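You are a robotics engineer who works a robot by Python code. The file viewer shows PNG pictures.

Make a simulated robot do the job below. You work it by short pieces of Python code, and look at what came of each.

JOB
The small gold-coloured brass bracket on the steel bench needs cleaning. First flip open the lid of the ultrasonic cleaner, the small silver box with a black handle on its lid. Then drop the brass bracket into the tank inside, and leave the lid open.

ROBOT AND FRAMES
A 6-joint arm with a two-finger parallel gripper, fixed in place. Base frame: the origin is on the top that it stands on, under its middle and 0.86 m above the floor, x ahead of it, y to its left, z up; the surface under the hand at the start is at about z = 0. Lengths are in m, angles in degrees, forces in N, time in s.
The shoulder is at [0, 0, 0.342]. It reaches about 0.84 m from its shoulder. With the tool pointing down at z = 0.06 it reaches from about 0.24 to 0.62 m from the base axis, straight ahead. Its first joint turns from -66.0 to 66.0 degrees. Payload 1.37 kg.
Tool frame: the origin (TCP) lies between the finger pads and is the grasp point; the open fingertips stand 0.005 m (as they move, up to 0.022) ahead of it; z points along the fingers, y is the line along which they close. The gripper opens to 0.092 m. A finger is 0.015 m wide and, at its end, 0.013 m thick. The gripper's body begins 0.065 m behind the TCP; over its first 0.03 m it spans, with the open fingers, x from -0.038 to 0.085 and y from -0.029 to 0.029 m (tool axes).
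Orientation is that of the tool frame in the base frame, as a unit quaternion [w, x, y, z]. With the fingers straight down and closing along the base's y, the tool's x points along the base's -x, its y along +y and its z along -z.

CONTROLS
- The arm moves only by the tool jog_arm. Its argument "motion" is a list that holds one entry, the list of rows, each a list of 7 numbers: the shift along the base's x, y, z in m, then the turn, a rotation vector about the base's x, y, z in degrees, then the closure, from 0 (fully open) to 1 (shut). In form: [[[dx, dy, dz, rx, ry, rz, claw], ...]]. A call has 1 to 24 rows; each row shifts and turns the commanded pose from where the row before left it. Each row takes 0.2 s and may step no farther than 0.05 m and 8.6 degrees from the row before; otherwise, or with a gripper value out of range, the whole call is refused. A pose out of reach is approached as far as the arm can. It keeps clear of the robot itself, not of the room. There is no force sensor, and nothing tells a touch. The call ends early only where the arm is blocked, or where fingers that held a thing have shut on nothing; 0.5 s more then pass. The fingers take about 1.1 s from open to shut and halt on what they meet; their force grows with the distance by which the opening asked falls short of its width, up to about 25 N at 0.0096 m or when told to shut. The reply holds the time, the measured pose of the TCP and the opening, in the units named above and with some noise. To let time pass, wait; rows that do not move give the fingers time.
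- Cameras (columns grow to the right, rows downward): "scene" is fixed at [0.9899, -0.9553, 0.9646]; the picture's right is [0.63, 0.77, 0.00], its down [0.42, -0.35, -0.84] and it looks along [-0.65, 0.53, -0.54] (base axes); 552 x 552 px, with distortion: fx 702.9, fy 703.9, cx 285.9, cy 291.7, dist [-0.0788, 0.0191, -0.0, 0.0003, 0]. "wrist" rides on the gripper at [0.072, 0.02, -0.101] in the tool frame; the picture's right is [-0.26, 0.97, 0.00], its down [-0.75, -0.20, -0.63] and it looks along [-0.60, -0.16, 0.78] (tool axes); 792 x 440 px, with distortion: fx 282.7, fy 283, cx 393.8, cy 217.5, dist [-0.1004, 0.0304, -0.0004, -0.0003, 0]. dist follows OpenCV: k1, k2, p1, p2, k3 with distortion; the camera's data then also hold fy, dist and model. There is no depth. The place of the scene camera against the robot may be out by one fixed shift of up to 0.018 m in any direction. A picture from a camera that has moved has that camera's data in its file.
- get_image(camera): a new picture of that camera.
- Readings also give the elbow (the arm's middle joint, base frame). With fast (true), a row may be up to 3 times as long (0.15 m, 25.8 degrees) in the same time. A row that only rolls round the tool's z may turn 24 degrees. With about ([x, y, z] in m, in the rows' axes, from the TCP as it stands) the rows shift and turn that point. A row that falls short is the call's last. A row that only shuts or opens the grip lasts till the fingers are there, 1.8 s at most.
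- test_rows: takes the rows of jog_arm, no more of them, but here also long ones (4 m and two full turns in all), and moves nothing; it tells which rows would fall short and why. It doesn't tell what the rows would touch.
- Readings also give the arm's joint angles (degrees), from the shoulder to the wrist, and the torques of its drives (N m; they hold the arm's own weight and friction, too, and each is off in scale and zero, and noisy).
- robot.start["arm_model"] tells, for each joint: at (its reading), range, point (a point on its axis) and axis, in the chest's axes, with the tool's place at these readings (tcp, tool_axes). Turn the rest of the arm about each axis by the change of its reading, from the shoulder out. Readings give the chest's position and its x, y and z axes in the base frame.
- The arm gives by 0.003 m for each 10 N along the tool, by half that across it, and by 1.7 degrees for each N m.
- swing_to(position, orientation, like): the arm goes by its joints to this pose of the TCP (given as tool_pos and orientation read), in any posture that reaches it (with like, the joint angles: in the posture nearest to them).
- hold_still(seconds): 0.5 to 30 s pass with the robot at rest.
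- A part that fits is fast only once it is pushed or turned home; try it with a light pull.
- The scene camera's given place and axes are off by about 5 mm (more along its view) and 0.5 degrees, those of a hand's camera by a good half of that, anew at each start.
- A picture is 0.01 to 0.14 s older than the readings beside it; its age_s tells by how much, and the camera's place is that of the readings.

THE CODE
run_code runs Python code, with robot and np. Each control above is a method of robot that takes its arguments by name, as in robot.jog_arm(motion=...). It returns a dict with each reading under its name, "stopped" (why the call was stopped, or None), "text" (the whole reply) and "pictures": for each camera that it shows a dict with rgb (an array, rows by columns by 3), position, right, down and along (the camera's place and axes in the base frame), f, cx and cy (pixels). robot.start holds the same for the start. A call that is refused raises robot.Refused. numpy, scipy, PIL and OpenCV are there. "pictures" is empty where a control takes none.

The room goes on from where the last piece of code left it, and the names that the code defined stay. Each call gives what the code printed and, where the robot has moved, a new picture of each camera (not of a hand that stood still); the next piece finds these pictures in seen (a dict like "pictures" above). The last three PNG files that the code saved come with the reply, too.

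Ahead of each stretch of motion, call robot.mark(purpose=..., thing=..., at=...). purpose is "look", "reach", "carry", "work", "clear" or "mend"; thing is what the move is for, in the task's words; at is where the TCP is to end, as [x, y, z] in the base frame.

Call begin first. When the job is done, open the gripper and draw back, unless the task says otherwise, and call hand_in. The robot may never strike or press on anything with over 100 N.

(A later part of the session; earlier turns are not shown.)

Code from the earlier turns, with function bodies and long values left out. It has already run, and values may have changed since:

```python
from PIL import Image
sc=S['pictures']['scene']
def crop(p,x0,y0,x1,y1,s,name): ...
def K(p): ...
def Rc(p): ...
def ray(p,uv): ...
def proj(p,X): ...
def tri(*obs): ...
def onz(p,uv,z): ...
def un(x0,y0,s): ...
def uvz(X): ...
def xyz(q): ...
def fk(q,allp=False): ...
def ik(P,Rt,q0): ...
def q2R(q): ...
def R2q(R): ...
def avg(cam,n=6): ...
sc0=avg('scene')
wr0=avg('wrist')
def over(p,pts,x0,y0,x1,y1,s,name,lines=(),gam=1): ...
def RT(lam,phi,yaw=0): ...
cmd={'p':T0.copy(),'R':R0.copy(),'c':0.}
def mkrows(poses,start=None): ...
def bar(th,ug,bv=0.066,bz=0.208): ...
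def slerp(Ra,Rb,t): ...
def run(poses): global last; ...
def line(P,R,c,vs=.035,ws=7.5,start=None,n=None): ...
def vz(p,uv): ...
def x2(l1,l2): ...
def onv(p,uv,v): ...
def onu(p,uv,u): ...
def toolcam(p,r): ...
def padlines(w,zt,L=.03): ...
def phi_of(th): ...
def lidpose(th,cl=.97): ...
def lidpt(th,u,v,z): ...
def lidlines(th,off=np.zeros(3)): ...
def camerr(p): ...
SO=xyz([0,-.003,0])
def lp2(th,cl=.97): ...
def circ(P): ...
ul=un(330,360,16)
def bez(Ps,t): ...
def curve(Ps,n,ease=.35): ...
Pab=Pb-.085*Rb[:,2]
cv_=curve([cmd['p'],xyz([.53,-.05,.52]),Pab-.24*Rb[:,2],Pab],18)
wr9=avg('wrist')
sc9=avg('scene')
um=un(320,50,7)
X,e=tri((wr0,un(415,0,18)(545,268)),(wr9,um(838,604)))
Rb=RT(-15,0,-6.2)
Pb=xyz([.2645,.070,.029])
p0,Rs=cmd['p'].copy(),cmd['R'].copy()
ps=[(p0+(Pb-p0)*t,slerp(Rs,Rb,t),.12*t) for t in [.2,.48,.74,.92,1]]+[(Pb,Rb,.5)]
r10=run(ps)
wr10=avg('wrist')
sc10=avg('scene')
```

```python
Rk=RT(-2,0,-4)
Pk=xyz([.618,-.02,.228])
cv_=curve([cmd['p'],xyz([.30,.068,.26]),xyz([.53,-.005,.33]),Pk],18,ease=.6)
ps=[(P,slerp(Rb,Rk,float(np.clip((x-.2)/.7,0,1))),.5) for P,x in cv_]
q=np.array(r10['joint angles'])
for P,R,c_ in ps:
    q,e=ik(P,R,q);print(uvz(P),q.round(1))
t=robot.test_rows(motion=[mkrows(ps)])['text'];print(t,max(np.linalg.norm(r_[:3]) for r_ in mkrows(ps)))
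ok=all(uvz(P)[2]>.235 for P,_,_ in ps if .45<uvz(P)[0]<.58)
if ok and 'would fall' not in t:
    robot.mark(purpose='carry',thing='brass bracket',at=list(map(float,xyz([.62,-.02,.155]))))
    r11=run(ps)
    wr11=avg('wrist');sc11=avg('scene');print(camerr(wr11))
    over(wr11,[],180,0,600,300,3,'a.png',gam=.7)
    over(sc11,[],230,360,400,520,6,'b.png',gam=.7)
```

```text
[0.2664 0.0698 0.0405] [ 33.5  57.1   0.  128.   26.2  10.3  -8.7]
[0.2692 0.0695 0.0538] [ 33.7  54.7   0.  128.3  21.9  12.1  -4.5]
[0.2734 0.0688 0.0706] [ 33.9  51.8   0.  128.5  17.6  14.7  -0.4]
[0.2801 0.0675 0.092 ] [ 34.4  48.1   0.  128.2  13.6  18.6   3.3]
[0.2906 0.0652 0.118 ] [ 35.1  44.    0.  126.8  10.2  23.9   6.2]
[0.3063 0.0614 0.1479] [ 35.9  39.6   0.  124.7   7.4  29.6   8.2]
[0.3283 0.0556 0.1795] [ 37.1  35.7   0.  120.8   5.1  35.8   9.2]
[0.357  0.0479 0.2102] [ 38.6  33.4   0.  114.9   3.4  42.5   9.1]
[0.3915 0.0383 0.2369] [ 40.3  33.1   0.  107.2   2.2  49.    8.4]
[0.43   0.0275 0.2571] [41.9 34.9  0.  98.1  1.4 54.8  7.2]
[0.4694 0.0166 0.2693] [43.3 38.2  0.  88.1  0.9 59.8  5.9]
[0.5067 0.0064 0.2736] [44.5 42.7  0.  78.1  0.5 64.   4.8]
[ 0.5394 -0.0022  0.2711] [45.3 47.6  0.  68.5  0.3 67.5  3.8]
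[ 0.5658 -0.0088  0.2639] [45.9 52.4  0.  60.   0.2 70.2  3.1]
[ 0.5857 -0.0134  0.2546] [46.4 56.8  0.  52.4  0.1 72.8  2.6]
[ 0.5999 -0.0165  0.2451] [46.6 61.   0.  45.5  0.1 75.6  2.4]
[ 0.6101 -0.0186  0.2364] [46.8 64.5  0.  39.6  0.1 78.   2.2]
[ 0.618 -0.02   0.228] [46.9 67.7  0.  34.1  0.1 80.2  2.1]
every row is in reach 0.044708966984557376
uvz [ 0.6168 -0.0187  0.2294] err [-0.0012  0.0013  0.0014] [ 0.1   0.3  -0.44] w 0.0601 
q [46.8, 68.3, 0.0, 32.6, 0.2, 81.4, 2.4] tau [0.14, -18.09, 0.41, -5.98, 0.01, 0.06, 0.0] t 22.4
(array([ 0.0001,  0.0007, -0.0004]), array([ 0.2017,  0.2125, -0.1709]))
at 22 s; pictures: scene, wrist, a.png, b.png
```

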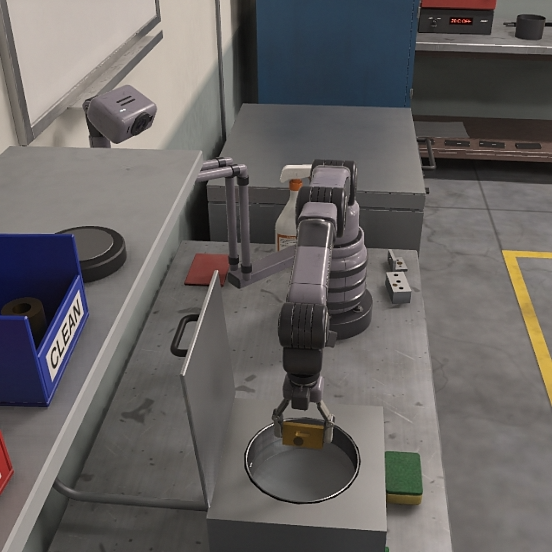

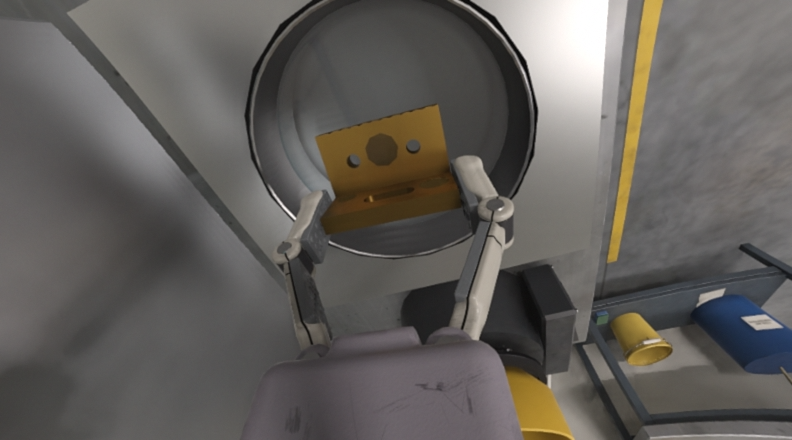

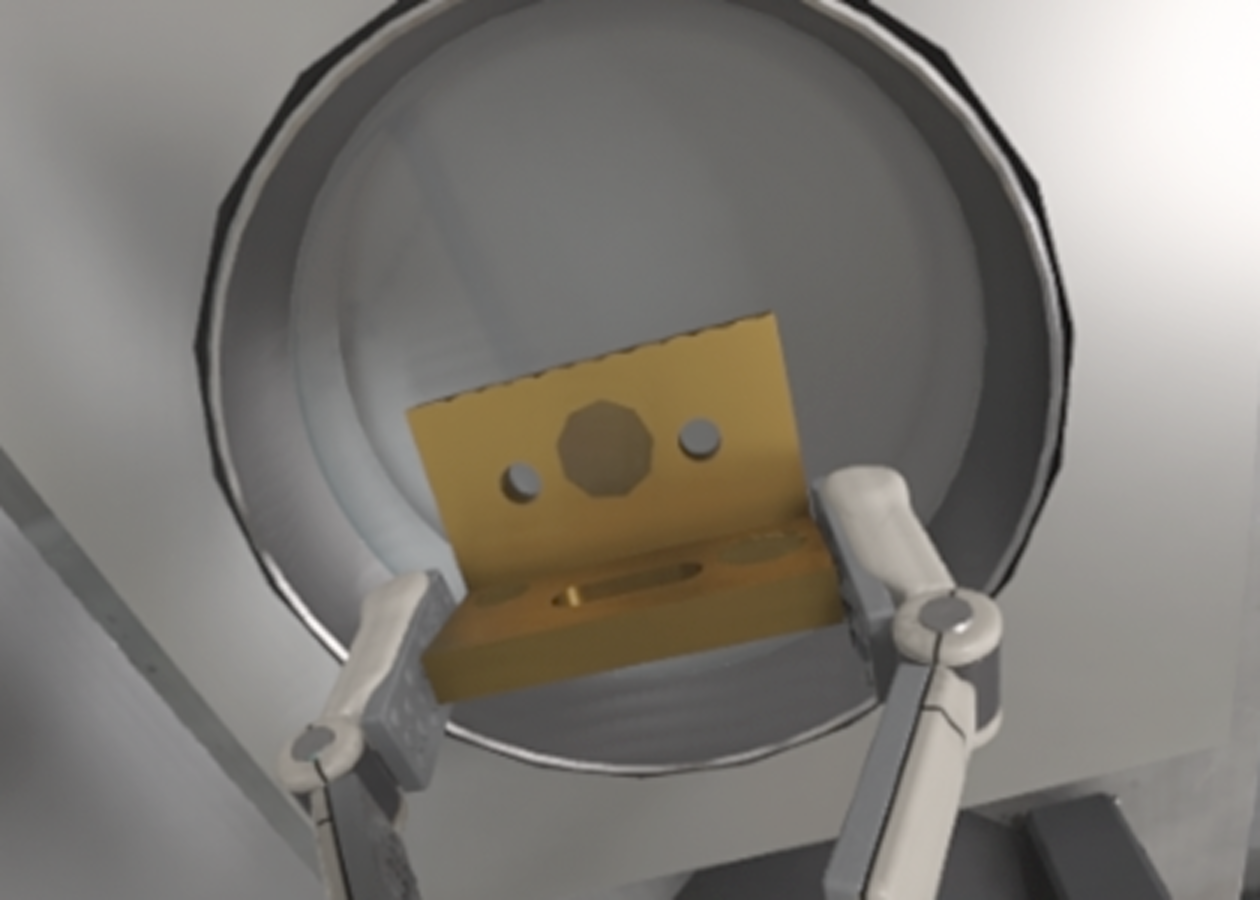

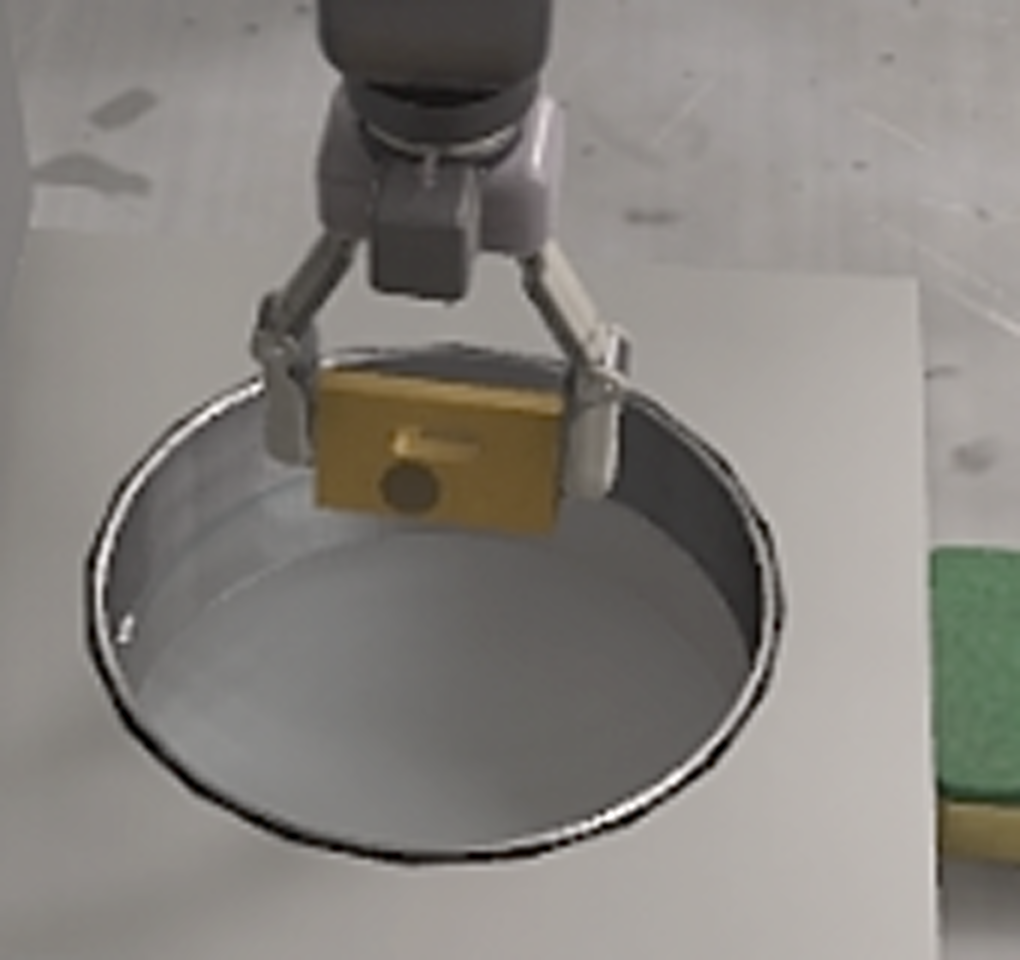

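```python
uq=un(180,0,3)
for z in [.170,.174]:
    print('rim',z,circ(np.array([uvz(onz(wr11,uq(*p),z)) for p in [(213,350),(640,768),(1058,330),(310,103),(955,100),(285,600),(1020,540)]])))
for z in [.125,.13,.135,.14]:
    print('liq',z,circ(np.array([uvz(onz(wr11,uq(*p),z)) for p in [(292,330),(985,320),(330,170),(900,100),(350,530),(950,490),(700,668)]])))
for z in [.09,.1,.11]:
    print('floor',z,circ(np.array([uvz(onz(wr11,uq(*p),z)) for p in [(341,320),(385,475),(440,540),(925,320),(400,130),(620,25)]])))
```

```text
rim 0.17 (array([ 0.6185, -0.0215]), np.float64(0.08541254364132701))
rim 0.174 (array([ 0.6169, -0.0208]), np.float64(0.08329181009343904))
liq 0.125 (array([ 0.6206, -0.022 ]), np.float64(0.08635995639152362))
liq 0.13 (array([ 0.6189, -0.0213]), np.float64(0.084264857983187))
liq 0.135 (array([ 0.6173, -0.0206]), np.float64(0.08216975957485348))
liq 0.14 (array([ 0.6156, -0.02  ]), np.float64(0.08007466116651715))
floor 0.09 (array([ 0.6226, -0.025 ]), np.float64(0.08342462311750279))
floor 0.1 (array([ 0.6196, -0.0237]), np.float64(0.07996445625240264))
floor 0.11 (array([ 0.6167, -0.0225]), np.float64(0.07650428938730627))
at 22 s; pictures: none, as the robot has not moved
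```

```python
Pd=xyz([.620,-.021,.153])
p0=cmd['p'].copy()
ps=[(p0+(Pd-p0)*t,Rk,.5) for t in [.18,.45,.72,.91,1]]
Pend=xyz([.49,.01,.34])
up=[(P,Rk,.16*(1-min(1,x*1.5))) for P,x in curve([Pd,xyz([.61,-.02,.29]),Pend],9,ease=.5)]
t=robot.test_rows(motion=[mkrows(ps+up)])['text'];print(t,[uvz(P) for P,_,_ in up[:3]])
if 'would fall' not in t:
    robot.mark(purpose='carry',thing='brass bracket',at=list(map(float,Pd)))
    r12=run(ps)
    if not r12['stopped'] and np.linalg.norm(np.array(r12['tool_pos'])-Pd)<.006:
        robot.mark(purpose='clear',thing='brass bracket',at=list(map(float,Pend)))
        r13=run([(Pd,Rk,.16)]+up)
        wr13=avg('wrist');sc13=avg('scene')
        over(sc13,[],130,230,450,552,3,'a.png',lines=lidlines(95,SO)[:4],gam=.7)
        df=np.abs(sc13['rgb'].astype(int)-sc0['rgb'].astype(int)).max(2)
        Image.fromarray(np.clip(df*4,0,255).astype(np.uint8)).save('b.png')
```

```text
every row is in reach [array([ 0.6186, -0.0208,  0.1676]), array([ 0.6154, -0.0202,  0.1878]), array([ 0.6081, -0.0187,  0.2162])]
uvz [ 0.6218 -0.0209  0.1548] err [0.0018 0.0001 0.0018] [ 0.14  0.19 -0.44] w 0.0601 
q [46.9, 74.2, 0.0, 34.6, 0.2, 73.4, 2.3] tau [0.39, -18.36, 0.35, -5.58, 0.0, 0.05, 0.0] t 23.6
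uvz [0.4912 0.0114 0.3413] err [0.0012 0.0014 0.0013] [ 0.19 -0.28 -0.19] w 0.0915 
q [43.8, 34.3, 0.0, 79.5, 0.4, 68.0, 5.2] tau [0.22, -11.53, 0.23, -5.71, 0.05, 0.14, 0.0] t 26.5
at 27 s; pictures: scene, wrist, a.png, b.png
```

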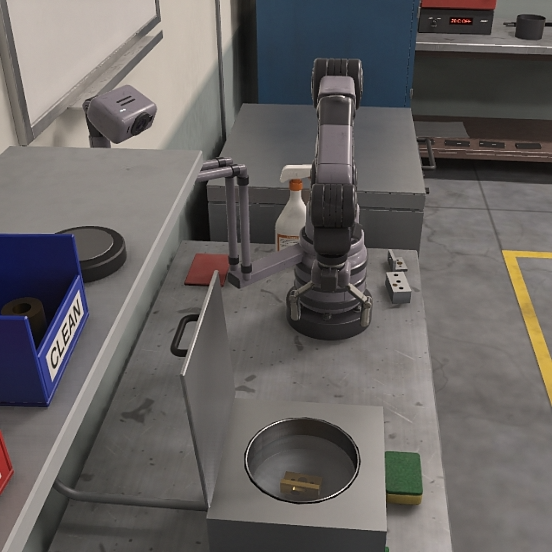

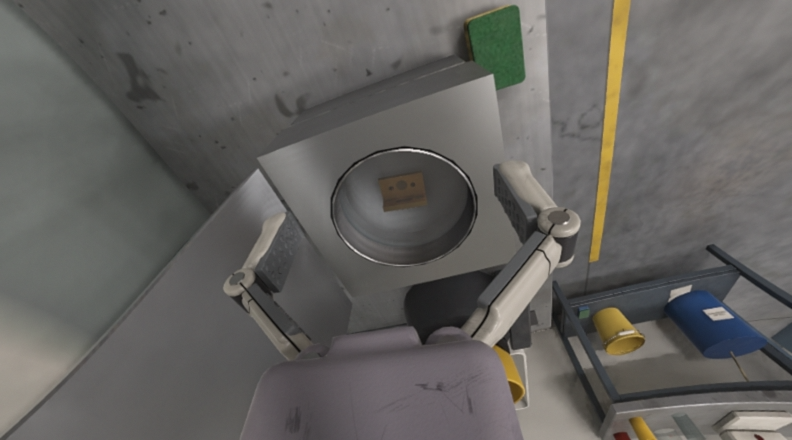

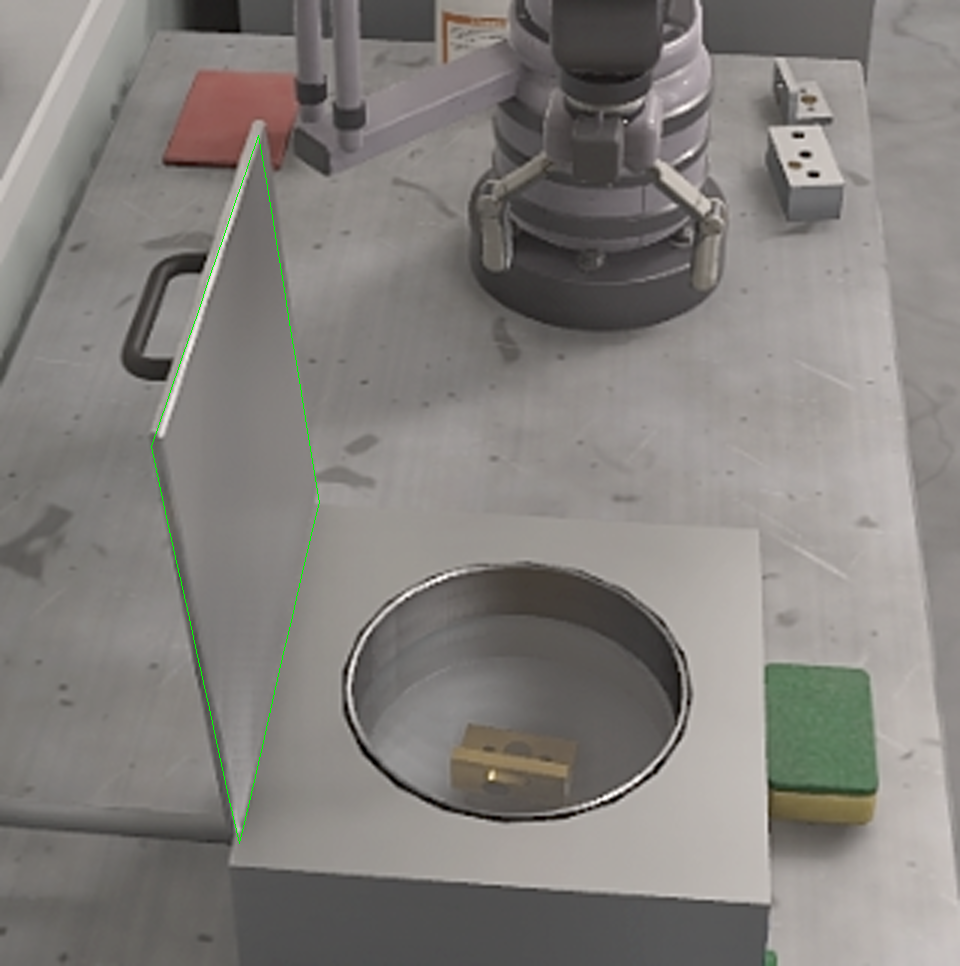

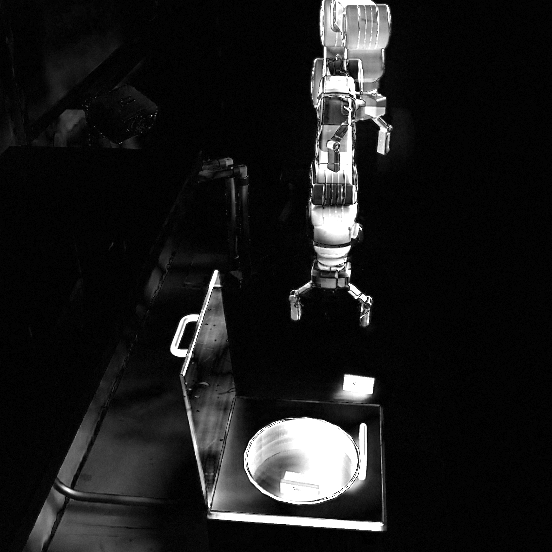

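Request:
hand_in()

```text
Handed in.
```

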